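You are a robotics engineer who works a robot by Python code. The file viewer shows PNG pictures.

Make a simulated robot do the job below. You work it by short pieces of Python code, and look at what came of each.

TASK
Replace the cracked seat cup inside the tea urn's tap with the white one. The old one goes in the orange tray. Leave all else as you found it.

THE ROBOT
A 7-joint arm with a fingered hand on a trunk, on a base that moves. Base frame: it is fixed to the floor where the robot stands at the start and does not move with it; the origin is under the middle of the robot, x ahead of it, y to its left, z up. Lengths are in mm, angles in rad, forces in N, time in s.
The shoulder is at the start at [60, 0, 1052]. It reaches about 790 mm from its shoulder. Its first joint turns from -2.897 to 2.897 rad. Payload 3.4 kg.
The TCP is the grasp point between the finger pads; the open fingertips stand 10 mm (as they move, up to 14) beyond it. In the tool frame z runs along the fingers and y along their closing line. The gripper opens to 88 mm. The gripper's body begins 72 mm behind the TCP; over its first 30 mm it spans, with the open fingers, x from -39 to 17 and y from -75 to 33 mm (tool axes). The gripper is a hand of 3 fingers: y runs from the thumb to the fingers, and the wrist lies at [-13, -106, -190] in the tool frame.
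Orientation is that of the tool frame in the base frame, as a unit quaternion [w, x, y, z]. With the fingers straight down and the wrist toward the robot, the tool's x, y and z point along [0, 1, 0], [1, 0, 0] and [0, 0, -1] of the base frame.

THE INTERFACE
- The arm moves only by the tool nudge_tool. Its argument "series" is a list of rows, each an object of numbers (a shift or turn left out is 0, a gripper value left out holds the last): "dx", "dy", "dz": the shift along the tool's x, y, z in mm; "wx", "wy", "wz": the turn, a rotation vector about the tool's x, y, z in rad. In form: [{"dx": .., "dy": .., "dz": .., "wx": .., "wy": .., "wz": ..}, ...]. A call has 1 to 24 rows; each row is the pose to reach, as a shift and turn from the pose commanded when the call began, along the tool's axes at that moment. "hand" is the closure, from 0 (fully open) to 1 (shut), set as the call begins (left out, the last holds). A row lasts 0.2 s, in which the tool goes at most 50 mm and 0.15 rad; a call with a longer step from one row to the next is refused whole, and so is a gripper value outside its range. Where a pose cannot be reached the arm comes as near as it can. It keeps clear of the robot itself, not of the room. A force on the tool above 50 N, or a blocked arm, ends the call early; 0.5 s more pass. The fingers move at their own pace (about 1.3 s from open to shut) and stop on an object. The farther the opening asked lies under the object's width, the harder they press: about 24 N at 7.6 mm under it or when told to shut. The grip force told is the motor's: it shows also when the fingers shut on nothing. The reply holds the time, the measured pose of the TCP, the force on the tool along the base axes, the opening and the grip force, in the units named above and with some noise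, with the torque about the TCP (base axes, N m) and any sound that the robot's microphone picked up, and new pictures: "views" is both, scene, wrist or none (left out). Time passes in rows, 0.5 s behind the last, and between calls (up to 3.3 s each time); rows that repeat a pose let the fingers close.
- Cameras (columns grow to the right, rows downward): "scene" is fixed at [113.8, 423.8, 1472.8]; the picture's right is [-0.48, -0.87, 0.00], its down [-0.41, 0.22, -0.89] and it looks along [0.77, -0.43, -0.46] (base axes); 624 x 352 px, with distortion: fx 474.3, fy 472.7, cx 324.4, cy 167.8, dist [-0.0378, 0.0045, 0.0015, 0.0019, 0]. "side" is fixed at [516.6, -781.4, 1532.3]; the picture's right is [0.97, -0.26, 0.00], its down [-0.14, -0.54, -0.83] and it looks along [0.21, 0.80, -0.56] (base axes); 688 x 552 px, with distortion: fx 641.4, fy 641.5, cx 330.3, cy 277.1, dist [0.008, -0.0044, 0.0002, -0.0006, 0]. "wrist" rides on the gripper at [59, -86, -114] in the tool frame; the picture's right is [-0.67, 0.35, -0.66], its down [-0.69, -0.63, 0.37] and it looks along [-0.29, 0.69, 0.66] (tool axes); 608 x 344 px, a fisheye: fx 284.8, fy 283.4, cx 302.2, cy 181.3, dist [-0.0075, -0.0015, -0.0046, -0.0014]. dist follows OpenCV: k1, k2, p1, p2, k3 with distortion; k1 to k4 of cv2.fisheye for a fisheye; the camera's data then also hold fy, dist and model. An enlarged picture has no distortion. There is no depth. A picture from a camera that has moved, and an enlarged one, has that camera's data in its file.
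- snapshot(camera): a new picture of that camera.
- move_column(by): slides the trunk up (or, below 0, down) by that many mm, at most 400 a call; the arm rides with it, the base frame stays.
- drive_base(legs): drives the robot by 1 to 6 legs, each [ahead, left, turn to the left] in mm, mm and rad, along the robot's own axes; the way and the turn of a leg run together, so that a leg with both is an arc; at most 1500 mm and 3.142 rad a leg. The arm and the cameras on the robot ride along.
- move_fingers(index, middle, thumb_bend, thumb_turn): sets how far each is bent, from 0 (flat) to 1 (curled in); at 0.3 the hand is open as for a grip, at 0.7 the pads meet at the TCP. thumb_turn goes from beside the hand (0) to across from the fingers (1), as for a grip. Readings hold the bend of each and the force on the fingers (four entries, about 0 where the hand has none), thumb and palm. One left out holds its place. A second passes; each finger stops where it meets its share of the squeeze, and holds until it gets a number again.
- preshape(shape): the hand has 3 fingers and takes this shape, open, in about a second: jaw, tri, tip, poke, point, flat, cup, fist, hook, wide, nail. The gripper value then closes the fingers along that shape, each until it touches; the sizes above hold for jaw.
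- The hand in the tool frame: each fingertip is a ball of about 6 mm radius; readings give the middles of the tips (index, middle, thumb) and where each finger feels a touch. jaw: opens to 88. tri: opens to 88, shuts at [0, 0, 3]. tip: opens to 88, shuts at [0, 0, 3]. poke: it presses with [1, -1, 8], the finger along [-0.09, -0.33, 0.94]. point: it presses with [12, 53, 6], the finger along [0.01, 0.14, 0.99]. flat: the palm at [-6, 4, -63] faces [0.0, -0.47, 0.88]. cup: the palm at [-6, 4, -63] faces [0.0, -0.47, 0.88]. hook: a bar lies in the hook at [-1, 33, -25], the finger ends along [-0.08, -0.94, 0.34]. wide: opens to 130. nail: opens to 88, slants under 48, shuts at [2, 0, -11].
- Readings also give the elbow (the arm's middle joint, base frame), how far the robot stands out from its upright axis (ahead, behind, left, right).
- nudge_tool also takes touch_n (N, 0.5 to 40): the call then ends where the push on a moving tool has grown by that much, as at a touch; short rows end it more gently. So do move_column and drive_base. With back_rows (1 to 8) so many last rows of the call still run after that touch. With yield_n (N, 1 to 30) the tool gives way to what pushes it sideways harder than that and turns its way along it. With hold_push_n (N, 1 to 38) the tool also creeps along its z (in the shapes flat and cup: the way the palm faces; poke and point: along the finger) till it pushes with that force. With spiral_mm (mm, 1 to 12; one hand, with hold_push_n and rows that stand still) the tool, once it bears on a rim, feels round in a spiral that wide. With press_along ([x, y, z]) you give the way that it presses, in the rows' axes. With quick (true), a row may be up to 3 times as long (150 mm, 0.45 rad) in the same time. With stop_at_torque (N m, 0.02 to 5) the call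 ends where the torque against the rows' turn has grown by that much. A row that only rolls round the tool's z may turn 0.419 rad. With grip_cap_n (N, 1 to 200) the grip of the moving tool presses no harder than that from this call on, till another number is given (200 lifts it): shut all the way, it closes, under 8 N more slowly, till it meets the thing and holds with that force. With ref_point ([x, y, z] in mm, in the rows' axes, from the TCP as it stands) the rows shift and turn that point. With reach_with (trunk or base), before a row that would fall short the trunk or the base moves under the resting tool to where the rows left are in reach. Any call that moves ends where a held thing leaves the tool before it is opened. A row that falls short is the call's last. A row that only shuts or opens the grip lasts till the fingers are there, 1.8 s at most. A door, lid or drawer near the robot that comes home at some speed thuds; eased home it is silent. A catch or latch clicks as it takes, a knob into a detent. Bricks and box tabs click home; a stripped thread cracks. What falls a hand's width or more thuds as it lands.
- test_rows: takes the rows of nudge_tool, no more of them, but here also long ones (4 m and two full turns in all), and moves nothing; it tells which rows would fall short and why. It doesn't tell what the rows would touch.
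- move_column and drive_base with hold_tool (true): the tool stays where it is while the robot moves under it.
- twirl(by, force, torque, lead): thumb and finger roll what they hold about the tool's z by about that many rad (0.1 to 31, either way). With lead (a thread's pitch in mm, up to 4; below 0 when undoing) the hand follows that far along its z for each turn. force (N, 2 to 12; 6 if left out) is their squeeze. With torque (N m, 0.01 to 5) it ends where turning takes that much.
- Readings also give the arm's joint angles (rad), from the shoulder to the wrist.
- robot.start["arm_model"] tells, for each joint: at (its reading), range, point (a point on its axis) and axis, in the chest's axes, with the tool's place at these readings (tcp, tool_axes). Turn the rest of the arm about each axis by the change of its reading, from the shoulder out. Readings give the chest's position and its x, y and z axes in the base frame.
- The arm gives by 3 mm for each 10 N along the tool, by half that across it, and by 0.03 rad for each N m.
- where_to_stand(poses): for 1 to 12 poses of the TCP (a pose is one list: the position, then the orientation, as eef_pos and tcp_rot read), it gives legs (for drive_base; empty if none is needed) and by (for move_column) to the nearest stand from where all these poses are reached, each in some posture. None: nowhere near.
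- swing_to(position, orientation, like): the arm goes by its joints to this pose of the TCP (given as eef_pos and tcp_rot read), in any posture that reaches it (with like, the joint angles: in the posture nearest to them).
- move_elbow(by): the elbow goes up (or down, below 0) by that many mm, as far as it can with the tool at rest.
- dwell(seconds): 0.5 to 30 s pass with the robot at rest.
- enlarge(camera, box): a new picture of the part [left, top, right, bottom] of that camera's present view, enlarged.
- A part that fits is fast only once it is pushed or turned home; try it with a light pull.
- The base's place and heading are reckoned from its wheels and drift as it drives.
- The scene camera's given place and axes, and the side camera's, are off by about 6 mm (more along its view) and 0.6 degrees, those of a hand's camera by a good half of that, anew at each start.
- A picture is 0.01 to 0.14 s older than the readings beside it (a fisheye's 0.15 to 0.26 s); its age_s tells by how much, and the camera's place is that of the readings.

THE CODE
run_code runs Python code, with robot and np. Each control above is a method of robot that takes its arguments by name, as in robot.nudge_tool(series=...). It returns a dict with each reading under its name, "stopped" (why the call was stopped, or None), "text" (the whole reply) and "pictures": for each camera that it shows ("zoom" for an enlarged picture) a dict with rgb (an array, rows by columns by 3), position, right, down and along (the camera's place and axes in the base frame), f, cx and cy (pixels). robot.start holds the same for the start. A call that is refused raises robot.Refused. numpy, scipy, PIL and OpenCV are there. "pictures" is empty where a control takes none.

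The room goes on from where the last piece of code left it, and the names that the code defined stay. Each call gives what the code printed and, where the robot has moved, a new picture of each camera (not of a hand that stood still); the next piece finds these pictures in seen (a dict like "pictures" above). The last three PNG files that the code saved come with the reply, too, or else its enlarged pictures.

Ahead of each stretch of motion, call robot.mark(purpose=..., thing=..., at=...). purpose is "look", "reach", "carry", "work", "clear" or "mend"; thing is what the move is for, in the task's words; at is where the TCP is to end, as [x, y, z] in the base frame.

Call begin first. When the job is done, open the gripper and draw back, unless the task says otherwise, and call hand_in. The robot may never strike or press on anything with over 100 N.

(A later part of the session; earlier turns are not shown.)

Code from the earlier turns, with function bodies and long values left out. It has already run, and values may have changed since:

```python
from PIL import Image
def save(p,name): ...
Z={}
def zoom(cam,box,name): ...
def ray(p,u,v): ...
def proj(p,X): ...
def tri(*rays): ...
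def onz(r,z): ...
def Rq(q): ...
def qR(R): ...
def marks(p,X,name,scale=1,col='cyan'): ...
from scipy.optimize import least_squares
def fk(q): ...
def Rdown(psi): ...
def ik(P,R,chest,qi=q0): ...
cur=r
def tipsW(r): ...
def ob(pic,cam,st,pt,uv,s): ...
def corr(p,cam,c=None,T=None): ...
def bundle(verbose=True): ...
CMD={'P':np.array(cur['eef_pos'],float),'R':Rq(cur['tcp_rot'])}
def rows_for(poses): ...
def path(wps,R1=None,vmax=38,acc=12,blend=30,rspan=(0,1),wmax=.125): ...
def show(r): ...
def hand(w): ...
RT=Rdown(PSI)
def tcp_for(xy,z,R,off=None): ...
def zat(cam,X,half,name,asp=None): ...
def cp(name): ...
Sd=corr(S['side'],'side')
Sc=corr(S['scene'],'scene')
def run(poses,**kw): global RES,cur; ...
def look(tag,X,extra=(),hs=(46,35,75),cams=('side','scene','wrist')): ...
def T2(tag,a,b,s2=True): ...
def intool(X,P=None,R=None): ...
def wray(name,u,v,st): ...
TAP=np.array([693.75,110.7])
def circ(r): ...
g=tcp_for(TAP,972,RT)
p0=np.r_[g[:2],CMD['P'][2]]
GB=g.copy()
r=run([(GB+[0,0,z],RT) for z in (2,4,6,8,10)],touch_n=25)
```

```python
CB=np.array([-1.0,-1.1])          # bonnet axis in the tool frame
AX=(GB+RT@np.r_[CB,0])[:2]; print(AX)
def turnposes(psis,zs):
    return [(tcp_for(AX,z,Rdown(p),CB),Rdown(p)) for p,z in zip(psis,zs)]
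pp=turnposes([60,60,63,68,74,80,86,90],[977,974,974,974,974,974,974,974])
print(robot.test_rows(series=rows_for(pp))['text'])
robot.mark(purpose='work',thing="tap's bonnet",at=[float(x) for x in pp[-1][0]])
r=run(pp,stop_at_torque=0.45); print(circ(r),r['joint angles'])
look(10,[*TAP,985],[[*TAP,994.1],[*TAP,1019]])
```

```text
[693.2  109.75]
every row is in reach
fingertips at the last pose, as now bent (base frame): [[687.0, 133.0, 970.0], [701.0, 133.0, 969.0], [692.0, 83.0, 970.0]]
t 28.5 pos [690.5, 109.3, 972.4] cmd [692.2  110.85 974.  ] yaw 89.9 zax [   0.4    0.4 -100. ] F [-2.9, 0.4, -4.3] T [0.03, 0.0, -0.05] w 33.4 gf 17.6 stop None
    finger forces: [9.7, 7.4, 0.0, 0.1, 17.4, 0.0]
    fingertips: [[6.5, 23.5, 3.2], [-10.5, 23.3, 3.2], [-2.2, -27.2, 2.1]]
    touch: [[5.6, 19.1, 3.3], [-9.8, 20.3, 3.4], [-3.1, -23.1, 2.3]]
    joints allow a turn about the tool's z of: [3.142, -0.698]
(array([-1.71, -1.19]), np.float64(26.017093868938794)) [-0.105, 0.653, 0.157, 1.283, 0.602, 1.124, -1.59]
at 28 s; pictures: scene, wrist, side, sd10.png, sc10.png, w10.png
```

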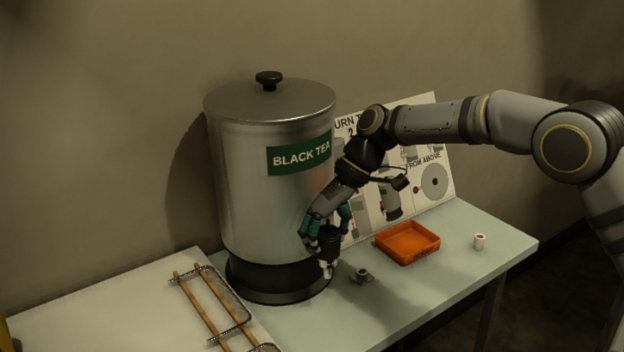

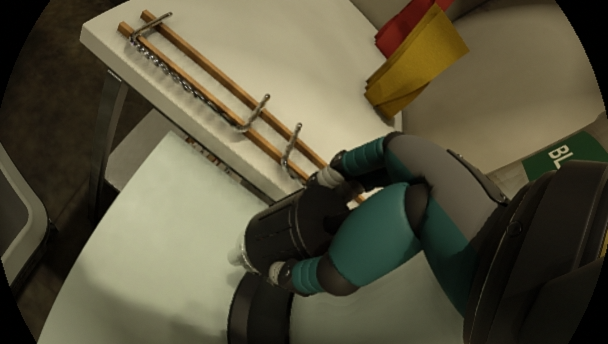

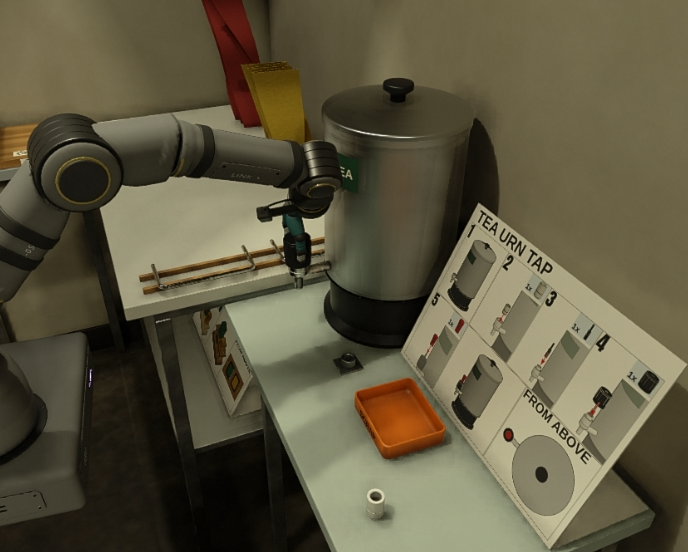

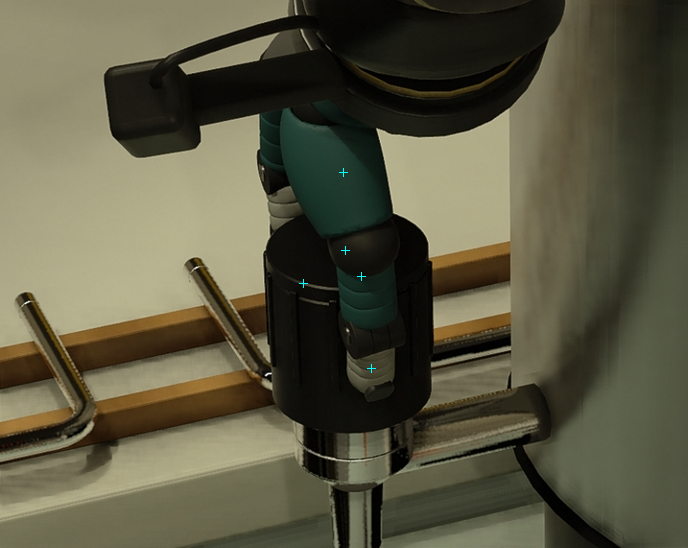

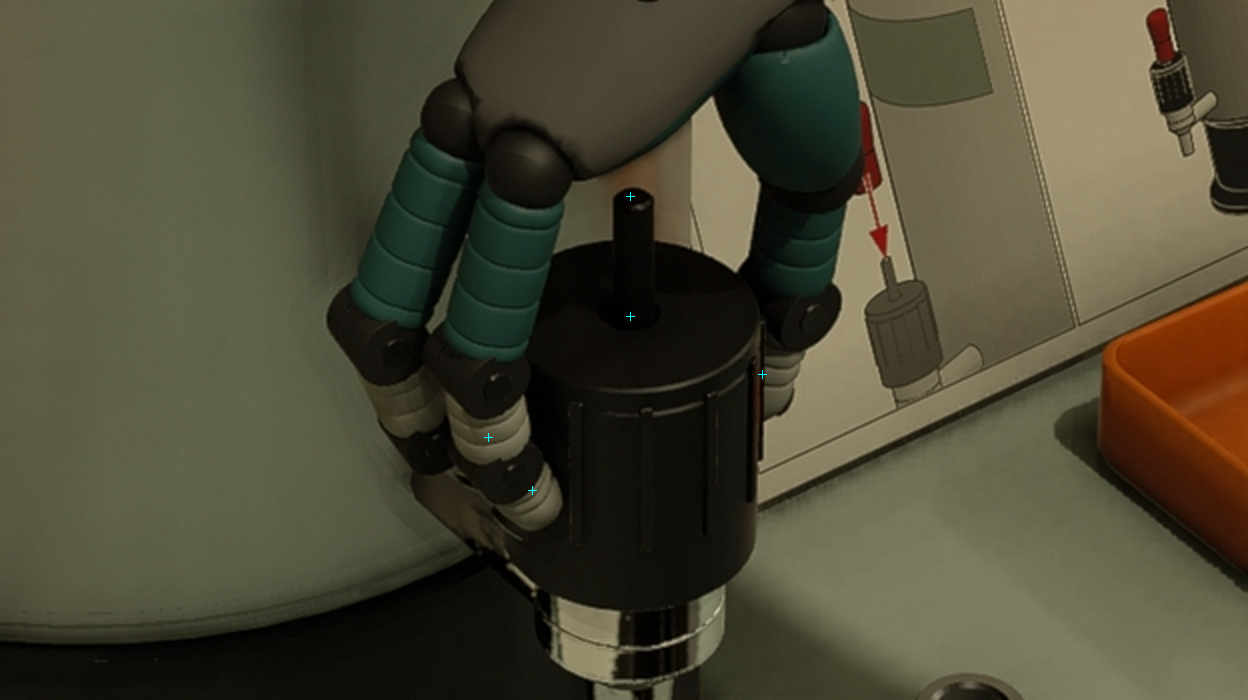

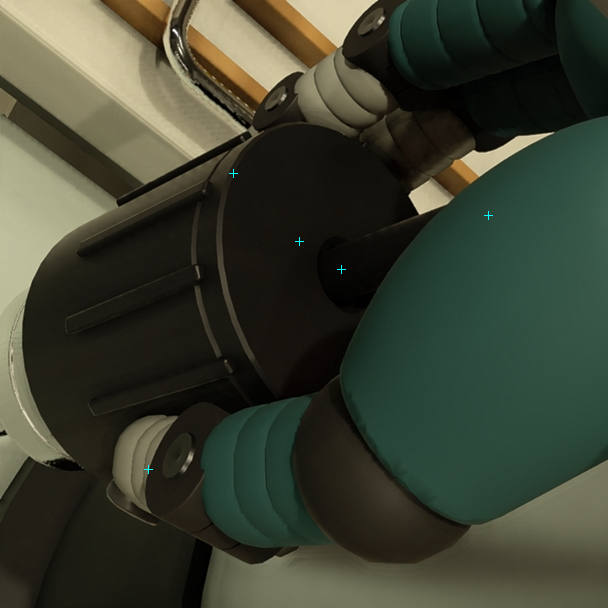

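```python
def crop(name,box,s=4,g=.5):
    a=Z[name]['rgb'][box[1]:box[3],box[0]:box[2]].astype(float)
    return np.array(Image.fromarray((255*(a/255)**g).astype(np.uint8)).resize(((box[2]-box[0])*s,(box[3]-box[1])*s),Image.BICUBIC))
Image.fromarray(np.hstack([crop(n,(255,390,445,470),3) for n in('sd7','sd9')]+[crop('sd10',(255,390,445,470),3)])).save('z1.png')
Image.fromarray(np.hstack([crop(n,(240,85,400,330),3) for n in('sc7','sc9','sc10')])).save('z2.png')
def edge(prof):
    d=np.abs(np.diff(prof)); k=d.argmax(); w=d[max(0,k-2):k+3]; return (np.arange(max(0,k-2),k+3)[:len(w)]*w).sum()/w.sum()
for n in('sd7','sd9','sd10'):
    a=Z[n]['rgb'].astype(float).sum(2); print(n,Z[n]['cy'],[round(edge(a[415:445,u-2:u+3].mean(1))+415,2) for u in(318,345,385)], round(edge(a[395:435,281:285].mean(1))+395,2))
for n in('sc7','sc9','sc10'):
    a=Z[n]['rgb'].astype(float).sum(2); print(n,Z[n]['cy'],[round(edge(a[v:v+20,u-1:u+2].mean(1))+v,2) for u,v in((298,114),(335,114),(310,294),(365,282),(316,85))])
```

```text
sd7 483.0 [np.float64(430.35), np.float64(432.91), np.float64(428.28)] 412.8
sd9 483.0 [np.float64(430.36), np.float64(432.97), np.float64(428.32)] 412.79
sd10 483.0 [np.float64(428.86), np.float64(432.38), np.float64(427.59)] 412.58
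sc7 -160.6 [np.float64(120.67), np.float64(121.33), np.float64(304.97), np.float64(289.0), np.float64(92.84)]
sc9 -160.6 [np.float64(120.56), np.float64(121.24), np.float64(304.97), np.float64(288.95), np.float64(92.86)]
sc10 -160.6 [np.float64(120.09), np.float64(120.84), np.float64(304.5), np.float64(288.32), np.float64(92.84)]
at 28 s; pictures: z1.png, z2.png
```

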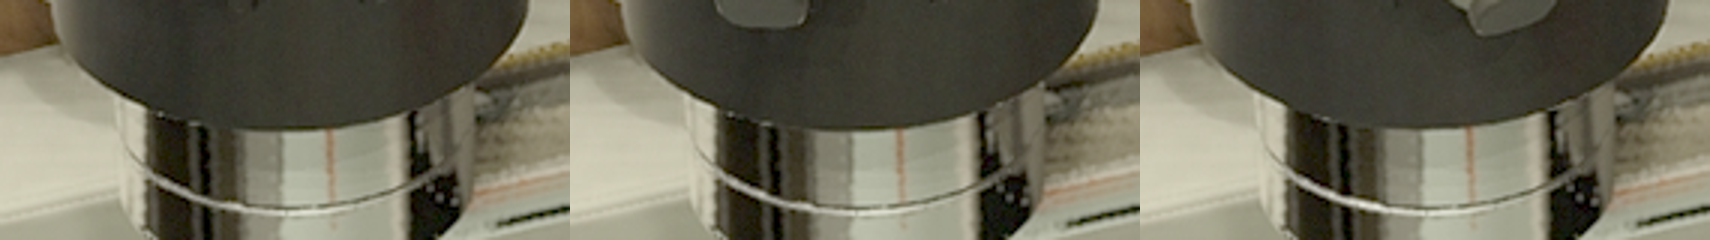

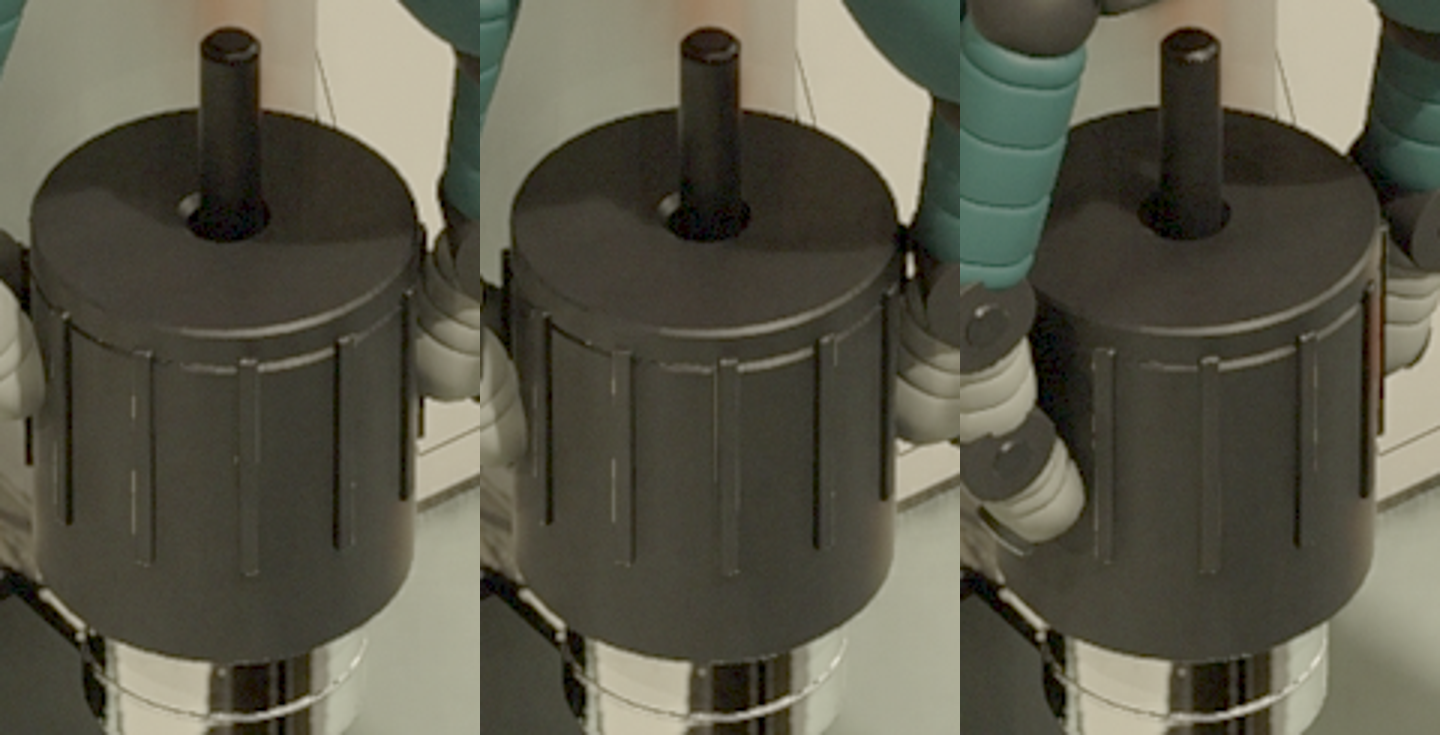

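```python
# urn wall from its outlines
ls=[ray(cp('sd9'),511,200),ray(cp('sd9'),511,60),ray(cp('sc9'),692/2,60/2),ray(cp('sc9'),692/2,200/2),ray(Sd,467.5,160),ray(Sc,212.5,170)]
def f(x): return [abs((d[0]*(x[1]-o[1])-d[1]*(x[0]-o[0]))/np.hypot(d[0],d[1]))-x[2] for o,d in ls]
s=least_squares(f,[864,134,112]); URN=s.x; print(URN,s.fun,'gap',np.linalg.norm(URN[:2]-TAP)-URN[2])
P9=np.r_[AX,972.7]; P6=np.r_[AX,1008]+RT@np.array([1,1.6,0])
J={}
for n,tag,a,b,P in [('midPIP33',9,(419,158),(362,255),P9),('idxPIP33',9,(358,152),(422,310),P9),('midPIP62',6,(429,70),(312,135),P6),('idxPIP62',6,(366,78),(381,200),P6),('midDIP62',6,(427,143),(335,258),P6),('idxDIP62',6,(368,143),(378,300),P6)]:
    X,e=T2(tag,a,b); t=intool(X,P,RT); J[n]=t; print(n,t,'radius',np.hypot(*t[:2]).round(1),np.round(e,1))
for ps in (-70,-60,-45,-30,0,30,60,90,100):
    R=Rdown(ps); q,e=ik(tcp_for(AX,974,R,CB),R,np.array(cur['chest position']),np.array(cur['joint angles'])); print(ps,q,round(e,2))
print(robot.test_rows(series=rows_for(turnposes(np.linspace(90,-60,9),[974]*9)))['text'])
```

```text
[866.77 133.82 116.21] [ 0.05 -0.12 -0.06  0.13 -0.05  0.05] gap 58.352870237520676
midPIP33 [ -7.63  47.64 -27.53] radius 48.3 [0.8 0.8]
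idxPIP33 [  8.83  37.45 -30.26] radius 38.5 [1.7 1.7]
midPIP62 [ -9.31  53.38 -30.44] radius 54.2 [1.1 1.1]
idxPIP62 [  6.66  41.52 -29.84] radius 42.1 [0.8 0.8]
midDIP62 [-8.42 50.73 -7.21] radius 51.4 [0.2 0.2]
idxDIP62 [ 6.63 42.34 -9.19] radius 42.9 [0.4 0.4]
-70 [-0.38  0.83  0.47  1.04  2.22 -1.64 -1.08] 0.01
-60 [-0.36  0.74  0.44  1.19  2.21 -1.49 -1.18] 0.01
-45 [-0.32  0.62  0.44  1.38  2.19 -1.28 -1.34] 0.0
-30 [-0.25  0.53  0.47  1.53  2.17 -1.07 -1.52] 0.0
0 [-1.4   0.68 -1.18  1.72  0.62  0.57  0.07] 0.01
30 [-0.6   0.35 -0.27  1.73  0.42  0.45 -0.47] 0.01
60 [-0.22  0.45  0.06  1.58  0.64  0.73 -1.19] 0.0
90 [-0.12  0.65  0.15  1.27  0.59  1.13 -1.57] 0.0
100 [-0.11  0.74  0.17  1.13  0.55  1.28 -1.67] 0.0
every row is in reach
fingertips at the last pose, as now bent (base frame): [[711.0, 91.0, 970.0], [697.0, 83.0, 970.0], [679.0, 130.0, 971.0]]
at 28 s; pictures: scene, wrist, side
```

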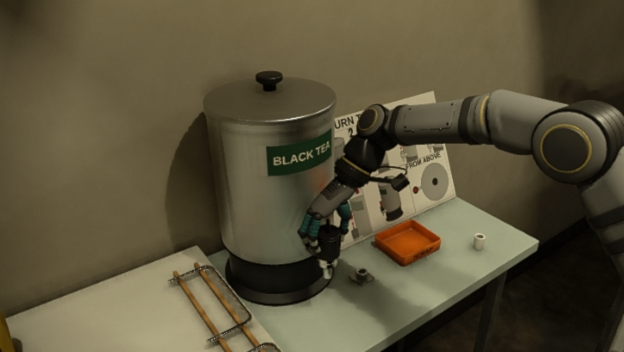

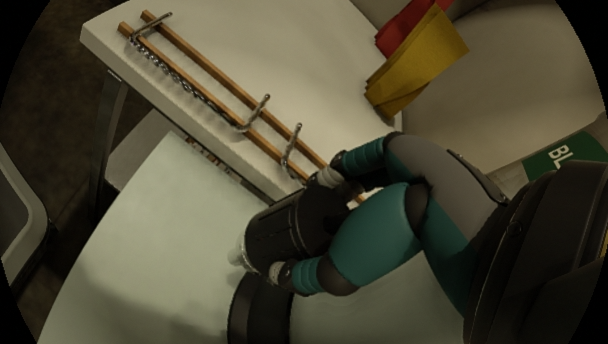

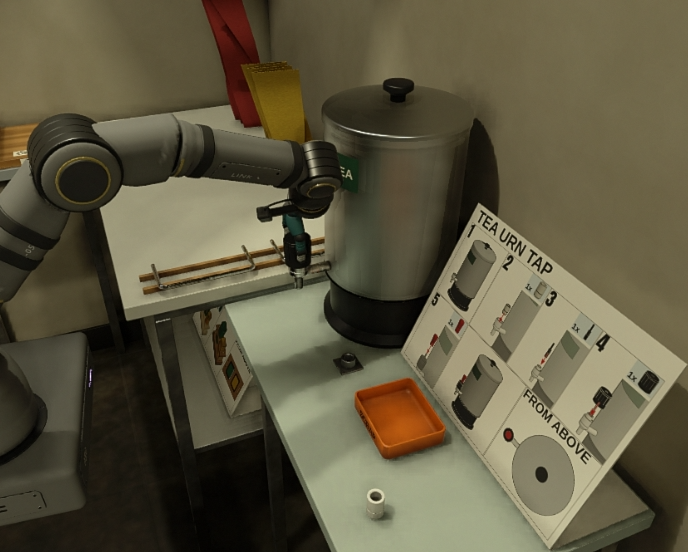

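```python
def axc(p): return AX+np.array([-0.6,0.1])*(p-60)/30
def tp(p,z): 
    R=Rdown(p); return (tcp_for(axc(p),z,R,CB),R)
def ease(n):
    t=np.arange(1,n+1)/n; return .5*t+.5*(t*t*(3-2*t))
def brief(r): print('t',r['time'],'z',r['eef_pos'][2],'F',r['contact_force'],'Tz',r['wrist_torque'][2],'w',r['grip_width'],'gf',r['gripper_force'],r['stopped'],[l for l in r['text'].split('\n') if 'heard' in l])
_show=show
def quiet(poses,**kw):
    global show
    show=brief
    try: return run(poses,**kw)
    finally: show=_show
LO,HI=36,104; ZG=974
TURNED=30
def rise(name):
    zoom('side',[269,222,325,278],name); a=Z[name]['rgb'].astype(float).sum(2); return Z[name]
def off_stroke():
    global TURNED
    p0=np.degrees(np.arctan2(CMD['R'][1,1],CMD['R'][0,1])); z0=CMD['P'][2]
    r=quiet([tp(p0,z0-1)]+[tp(p0+(LO-p0)*e,ZG) for e in ease(5)],hand=hand(52))
    if r['stopped']: return r
    r=quiet([tp(LO,ZG)]*2,hand=hand(33),grip_cap_n=12)
    r=quiet([tp(LO+(HI-LO)*e,ZG+2.2*e) for e in ease(6)],stop_at_torque=.35)
    TURNED+=HI-LO; return r
robot.mark(purpose='work',thing="tap's bonnet",at=[float(x) for x in tp(HI,ZG+2)[0]])
r=quiet([tp(97,974),tp(HI,974.2)],stop_at_torque=.35); TURNED+=14
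r=off_stroke(); print(TURNED,circ(r),r['joint angles'])
look(11,[*TAP,985],[[*TAP,994.1],[*TAP,1019]],cams=('side','scene'))
```

```text
t 29.5 z 972.4 F [0.6, -0.6, -1.9] Tz -0.03 w 33.4 gf 17.9 None []
t 32.1 z 972.5 F [-0.5, 0.8, 0.8] Tz 0.04 w 52.4 gf 0.1 None []
t 34.3 z 972.6 F [-2.2, -0.3, -0.1] Tz 0.04 w 36.7 gf 11.4 None []
t 36.0 z 974.3 F [-0.8, -1.1, -3.5] Tz -0.03 w 36.3 gf 11.7 None []
112 (array([-1.65, -0.98]), np.float64(26.164506472775827)) [-0.108, 0.771, 0.18, 1.084, 0.539, 1.333, -1.717]
at 36 s; pictures: scene, wrist, side, sd11.png, sc11.png
```

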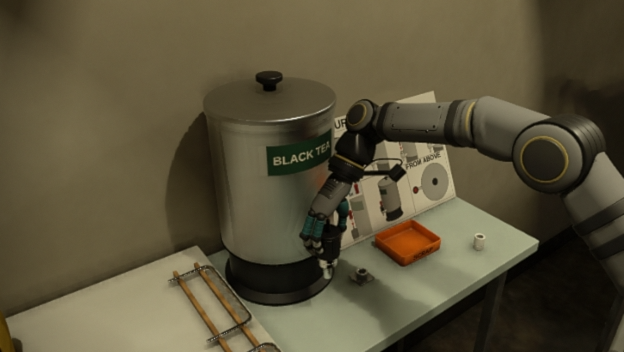

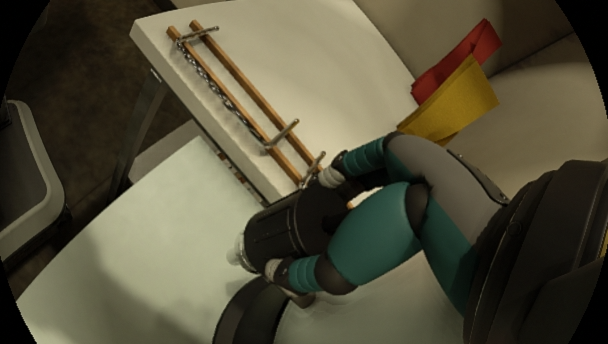

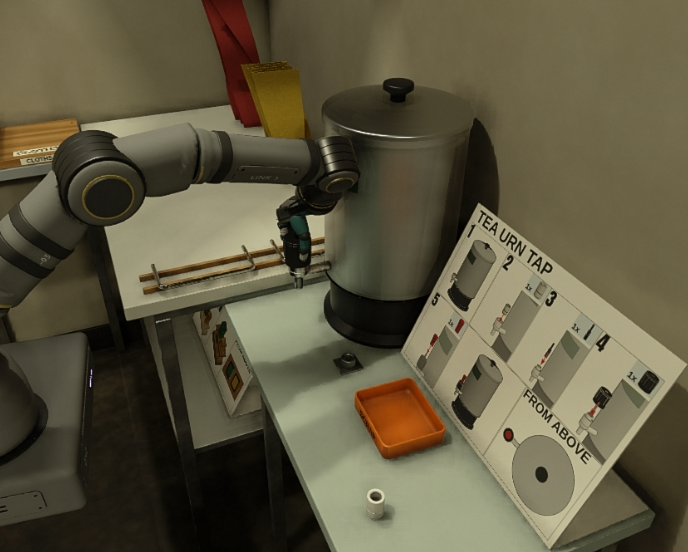

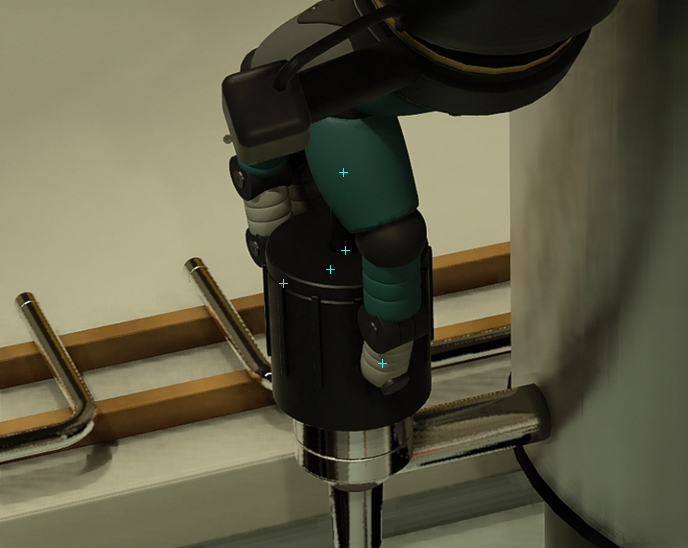

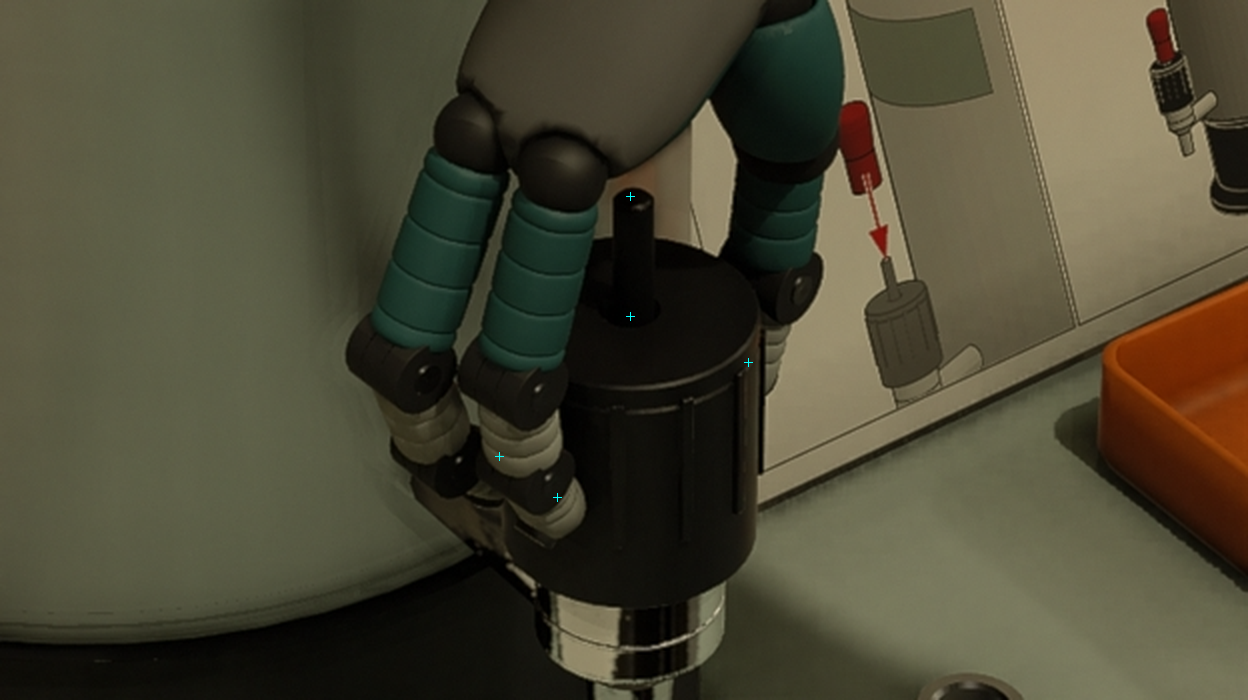

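```python
def brise(name=None):
    if name is None: zat('side',[693.75,110.7,985],46,'tmp'); name='tmp'
    a=Z[name]['rgb'].astype(float).sum(2); prof=a[380:445,362:378].mean(1)
    k=np.argmax(np.diff(prof)[:]); d=np.clip(np.diff(prof),0,None)[k-2:k+3]
    return ((np.arange(k-2,k+3)*d).sum()/d.sum()+380)
V0=brise('sd7'); print([(V0-brise(n))/2.78 for n in('sd9','sd10','sd11')])
LOG=[]
for i in range(8):
    r=off_stroke(); h=(V0-brise())/2.78; LOG.append((TURNED,h)); print('== turned',TURNED,'rise',round(h,2))
    if r['stopped'] or r['contact_force'][2]>-1.7 or h-TURNED/360*3>1: break
look(12,[*TAP,985],[[*TAP,994.1],[*TAP,1019]],cams=('side','scene'))
```

```text
[np.float64(0.015831192253168744), np.float64(0.25181640441400366), np.float64(0.9822700809536401)]
t 37.7 z 973.2 F [-0.1, -0.1, 0.3] Tz -0.01 w 51.1 gf 0.0 None []
t 39.0 z 973.7 F [-1.9, -0.8, 0.1] Tz -0.01 w 37.3 gf 12.5 None []
t 40.7 z 975.2 F [4.0, 1.3, -1.1] Tz -0.02 w 36.6 gf 11.7 None []
== turned 180 rise 1.58
at 41 s; pictures: scene, wrist, side, tmp.png, sd12.png, sc12.png
```

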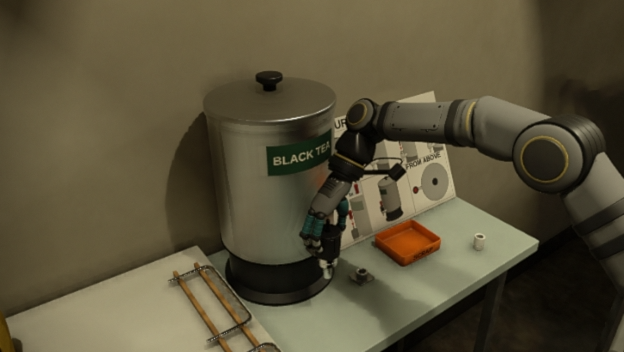

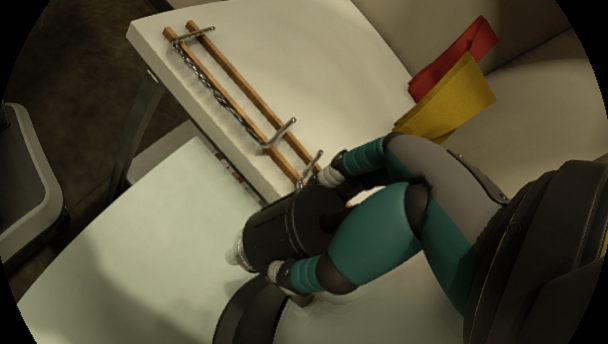

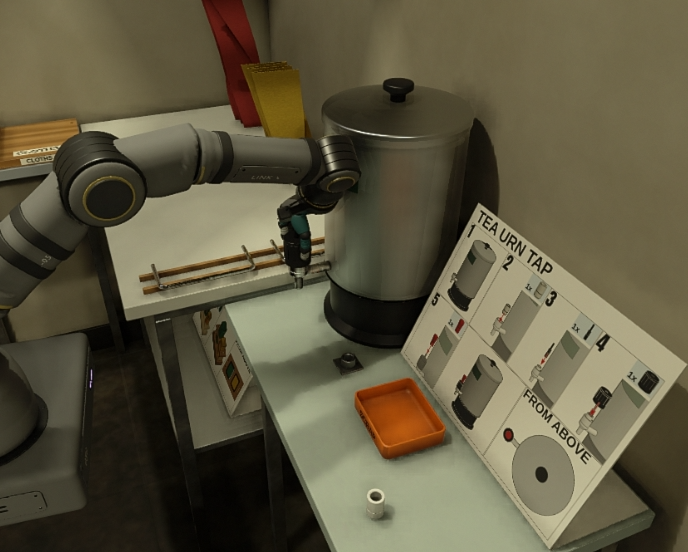

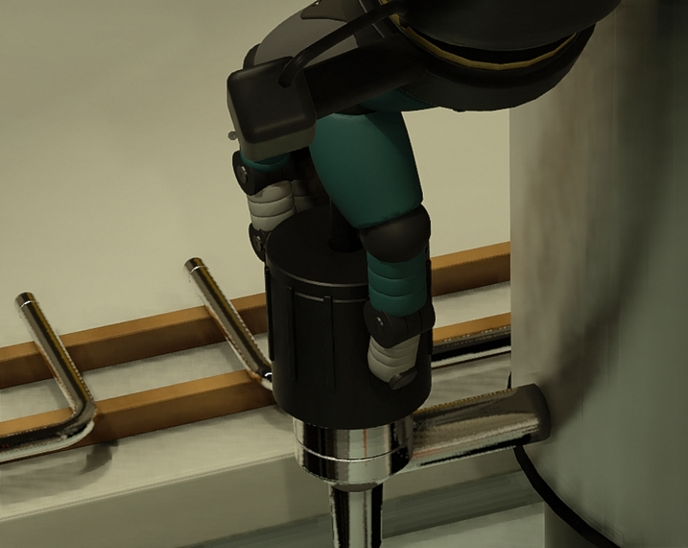

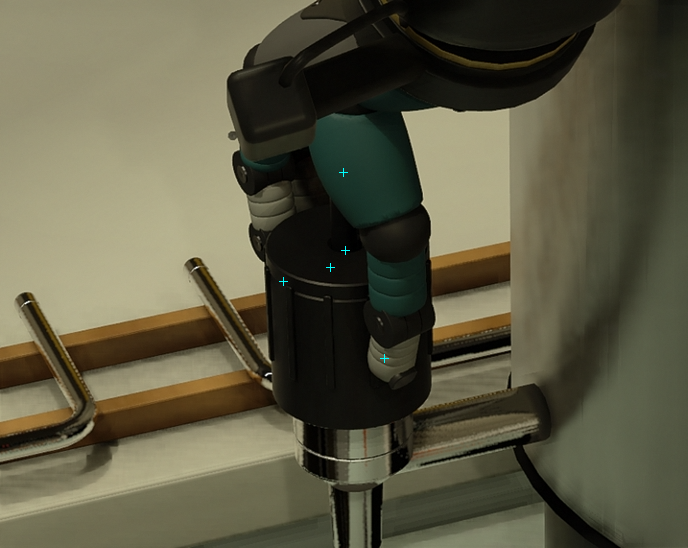

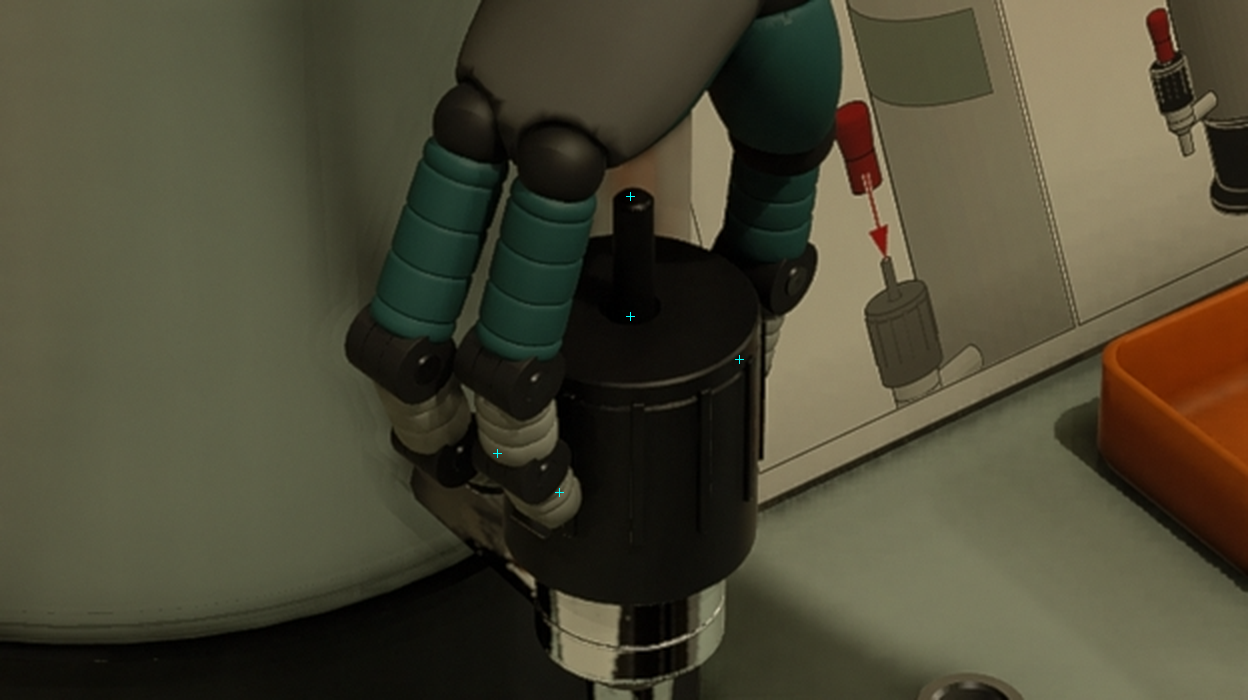

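```python
def off_stroke():
    global TURNED
    p0=np.degrees(np.arctan2(CMD['R'][1,1],CMD['R'][0,1])); z0=CMD['P'][2]
    r=quiet([tp(p0,z0-1.5)]+[tp(p0+(LO-p0)*e,ZG) for e in ease(5)],hand=hand(52))
    if r['stopped']: return r
    r=quiet([tp(LO,ZG)],hand=hand(33),grip_cap_n=12)
    r=quiet([tp(LO+(HI-LO)*e,ZG+3.3*e) for e in ease(6)],stop_at_torque=.35)
    TURNED+=HI-LO; return r
for i in range(9):
    r=off_stroke(); h=(V0-brise())/2.78; LOG.append((TURNED,h)); print('== turned',TURNED,'rise',round(h,2))
    dh=LOG[-1][1]-LOG[-2][1]
    if r['stopped'] or dh>1.0 or dh<0.25: break
look(13,[*TAP,985],[[*TAP,994.1],[*TAP,1019]],cams=('side','scene'))
```

```text
t 43.0 z 971.8 F [-0.2, 1.1, -1.0] Tz 0.02 w 52.2 gf 0.1 None []
t 44.2 z 971.7 F [-2.3, -2.0, -0.5] Tz -0.06 w 38.4 gf 11.2 None []
t 45.9 z 974.1 F [-0.6, -0.2, -4.4] Tz -0.05 w 36.8 gf 11.9 None []
== turned 248 rise 2.22
t 47.6 z 973.6 F [0.5, -0.2, -0.7] Tz 0.02 w 52.7 gf 0.1 None []
t 48.7 z 973.4 F [-2.0, -1.1, -0.7] Tz -0.03 w 38.9 gf 12.0 None []
t 50.4 z 973.5 F [-0.6, -0.5, -3.3] Tz -0.02 w 36.3 gf 11.4 None []
== turned 316 rise 2.82
t 52.1 z 972.3 F [0.3, -0.6, -0.3] Tz -0.02 w 52.5 gf 0.1 None []
t 53.8 z 972.0 F [-1.2, 1.1, -0.4] Tz 0.04 w 38.1 gf 12.6 None []
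t 55.5 z 973.5 F [-0.7, 0.7, -5.6] Tz -0.03 w 37.5 gf 12.4 None []
== turned 384 rise 3.39
t 58.0 z 973.7 F [-0.8, 0.4, -0.1] Tz 0.01 w 52.1 gf 0.0 None []
t 59.3 z 973.5 F [0.8, 0.7, 0.2] Tz 0.01 w 37.5 gf 12.2 None []
t 61.0 z 974.3 F [0.4, -0.9, -4.7] Tz -0.03 w 36.2 gf 9.6 None []
== turned 452 rise 3.98
t 62.7 z 973.5 F [1.0, 1.5, 0.3] Tz -0.02 w 52.0 gf 0.0 None []
t 63.9 z 973.0 F [-1.9, -1.3, -0.7] Tz 0.02 w 39.0 gf 12.1 None []
t 65.6 z 974.2 F [3.6, -0.7, -3.7] Tz -0.01 w 36.4 gf 11.7 None []
== turned 520 rise 4.59
t 67.3 z 973.0 F [0.3, 0.5, -1.2] Tz -0.02 w 52.4 gf 0.2 None []
t 68.7 z 972.9 F [-1.7, -1.0, -0.1] Tz -0.03 w 37.6 gf 12.0 None []
t 70.5 z 973.2 F [2.2, -1.8, -3.0] Tz -0.05 w 36.6 gf 11.7 None []
== turned 588 rise 5.23
t 72.2 z 972.4 F [-0.5, 0.6, -0.2] Tz -0.01 w 52.0 gf 0.0 None []
t 73.6 z 973.0 F [-0.9, 0.1, 0.2] Tz -0.02 w 37.6 gf 12.4 None []
t 75.4 z 974.3 F [2.0, -1.4, -4.0] Tz -0.06 w 36.9 gf 11.9 None []
== turned 656 rise 5.84
t 77.1 z 972.6 F [0.4, -0.3, 0.0] Tz 0.03 w 52.1 gf 0.1 None []
t 78.7 z 972.5 F [-1.1, -0.3, -0.1] Tz 0.01 w 38.1 gf 8.2 None []
t 80.3 z 974.0 F [0.1, -1.8, -3.8] Tz -0.02 w 36.5 gf 11.8 None []
== turned 724 rise 6.41
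t 81.9 z 974.4 F [-0.2, 0.3, 0.7] Tz 0.01 w 53.1 gf 0.1 None []
t 83.1 z 973.9 F [-0.4, -1.2, -0.7] Tz -0.01 w 38.2 gf 12.1 None []
t 84.9 z 975.7 F [2.5, -1.5, -4.4] Tz -0.06 w 36.6 gf 11.7 None []
== turned 792 rise 7.04
at 85 s; pictures: scene, wrist, side, tmp.png, sd13.png, sc13.png
```

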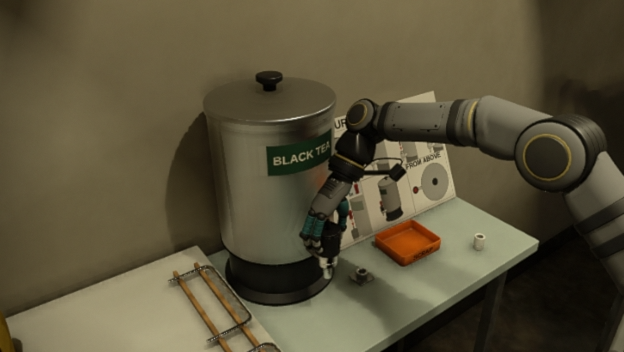

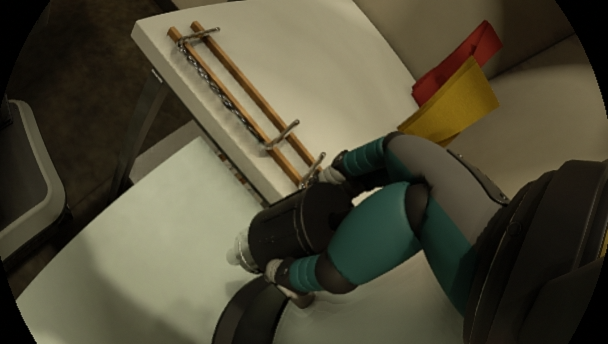

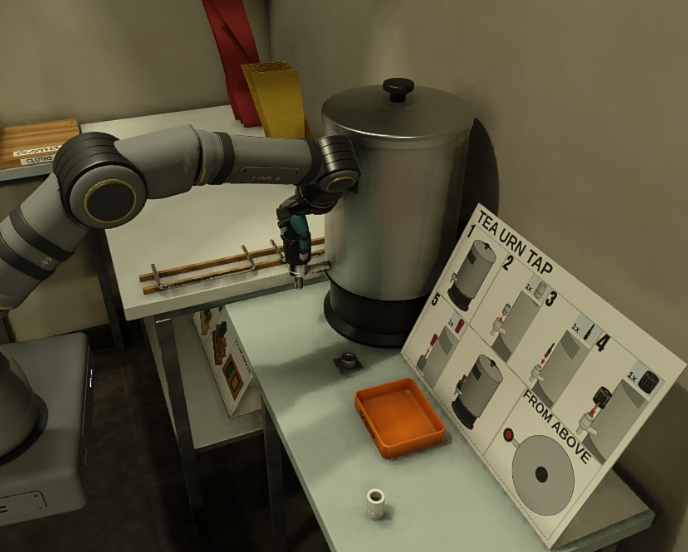

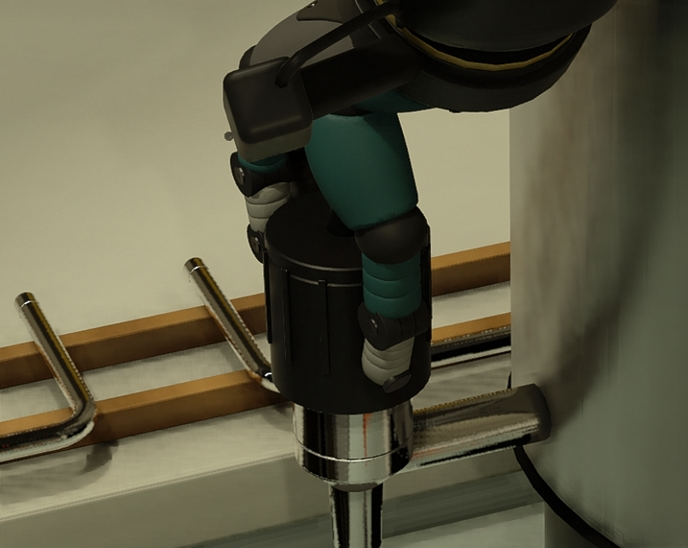

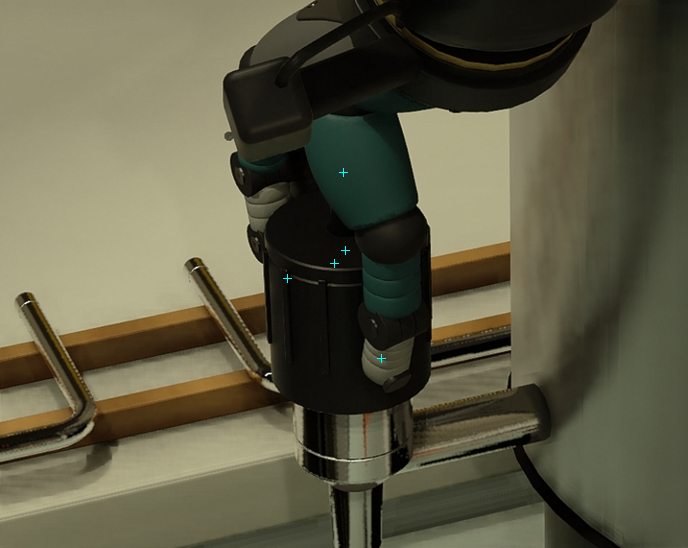

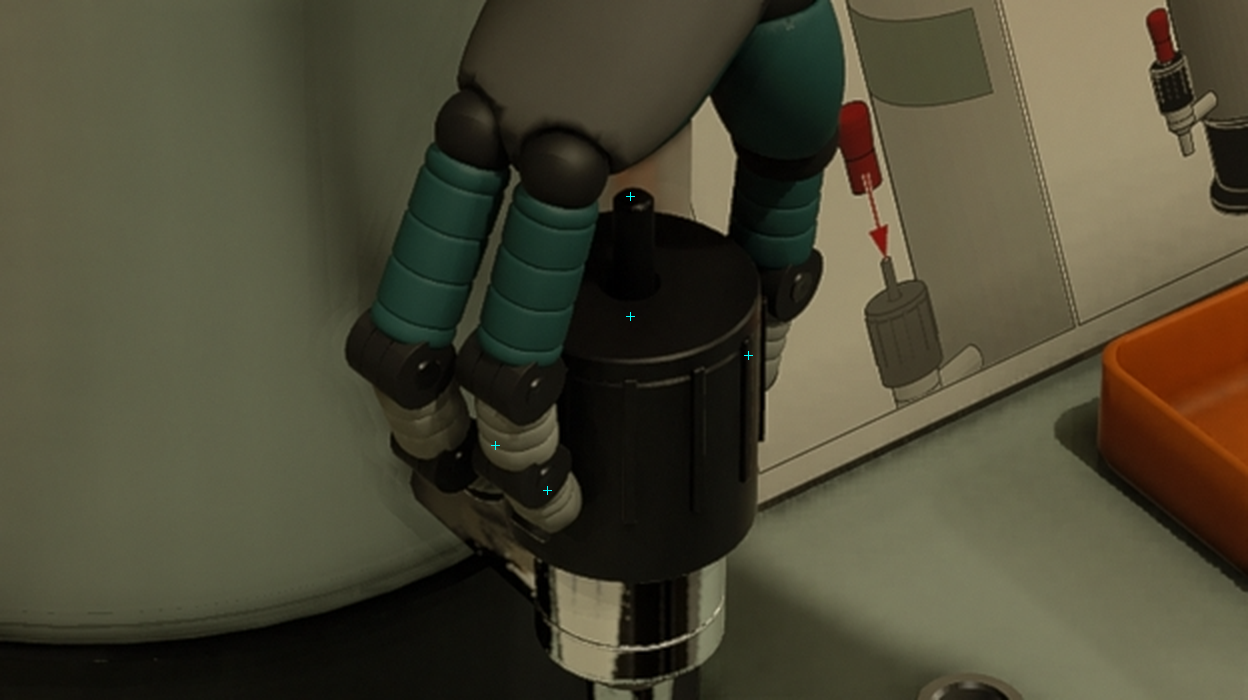

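```python
for i in range(9):
    ZG=min(ZG+3,976+LOG[-1][1])
    r=off_stroke(); h=(V0-brise())/2.78; LOG.append((TURNED,h)); print('== turned',TURNED,'rise',round(h,2))
    dh=LOG[-1][1]-LOG[-2][1]
    if r['stopped'] or dh>1.0 or dh<0.25: break
look(14,[*TAP,985],[[*TAP,994.1],[*TAP,1019]],cams=('side','scene'))
```

```text
t 86.7 z 976.7 F [0.3, 0.5, 0.0] Tz -0.03 w 52.7 gf 0.0 None []
t 87.8 z 976.4 F [-1.5, -0.7, 0.5] Tz -0.02 w 38.4 gf 12.2 None []
t 89.5 z 977.2 F [4.4, -2.1, -2.7] Tz -0.04 w 36.8 gf 12.0 None []
== turned 860 rise 7.65
t 91.3 z 978.8 F [-0.2, 1.0, 0.5] Tz 0.02 w 52.9 gf 0.0 None []
t 92.7 z 978.7 F [-1.7, 0.2, 0.7] Tz 0.02 w 35.2 gf 9.9 None []
t 94.5 z 979.1 F [1.6, -0.5, -4.2] Tz -0.03 w 35.3 gf 8.9 None []
== turned 928 rise 8.31
t 96.2 z 981.0 F [0.1, 0.4, 0.0] Tz -0.01 w 52.5 gf 0.0 None []
t 97.6 z 980.9 F [-0.7, 0.2, -0.1] Tz -0.01 w 38.0 gf 11.7 None []
t 99.2 z 983.3 F [2.2, -1.4, -2.9] Tz -0.05 w 36.9 gf 12.2 None []
== turned 996 rise 8.83
t 100.8 z 983.7 F [0.2, -0.2, 1.0] Tz -0.02 w 53.1 gf 0.1 None []
t 102.2 z 983.6 F [-0.3, -0.1, -0.7] Tz -0.01 w 38.2 gf 12.4 None []
t 104.0 z 984.7 F [1.1, -1.2, -6.1] Tz -0.05 w 37.2 gf 11.5 None []
== turned 1064 rise 9.45
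t 105.7 z 984.8 F [0.0, 0.3, -0.1] Tz 0.01 w 50.7 gf 0.0 None []
t 107.0 z 984.5 F [0.1, -0.3, -0.6] Tz -0.03 w 37.7 gf 11.8 None []
t 108.7 z 987.4 F [0.2, -0.6, 0.3] Tz 0.02 w 36.8 gf 11.8 None []
== turned 1132 rise 13.34
at 109 s; pictures: scene, wrist, side, tmp.png, sd14.png, sc14.png
```

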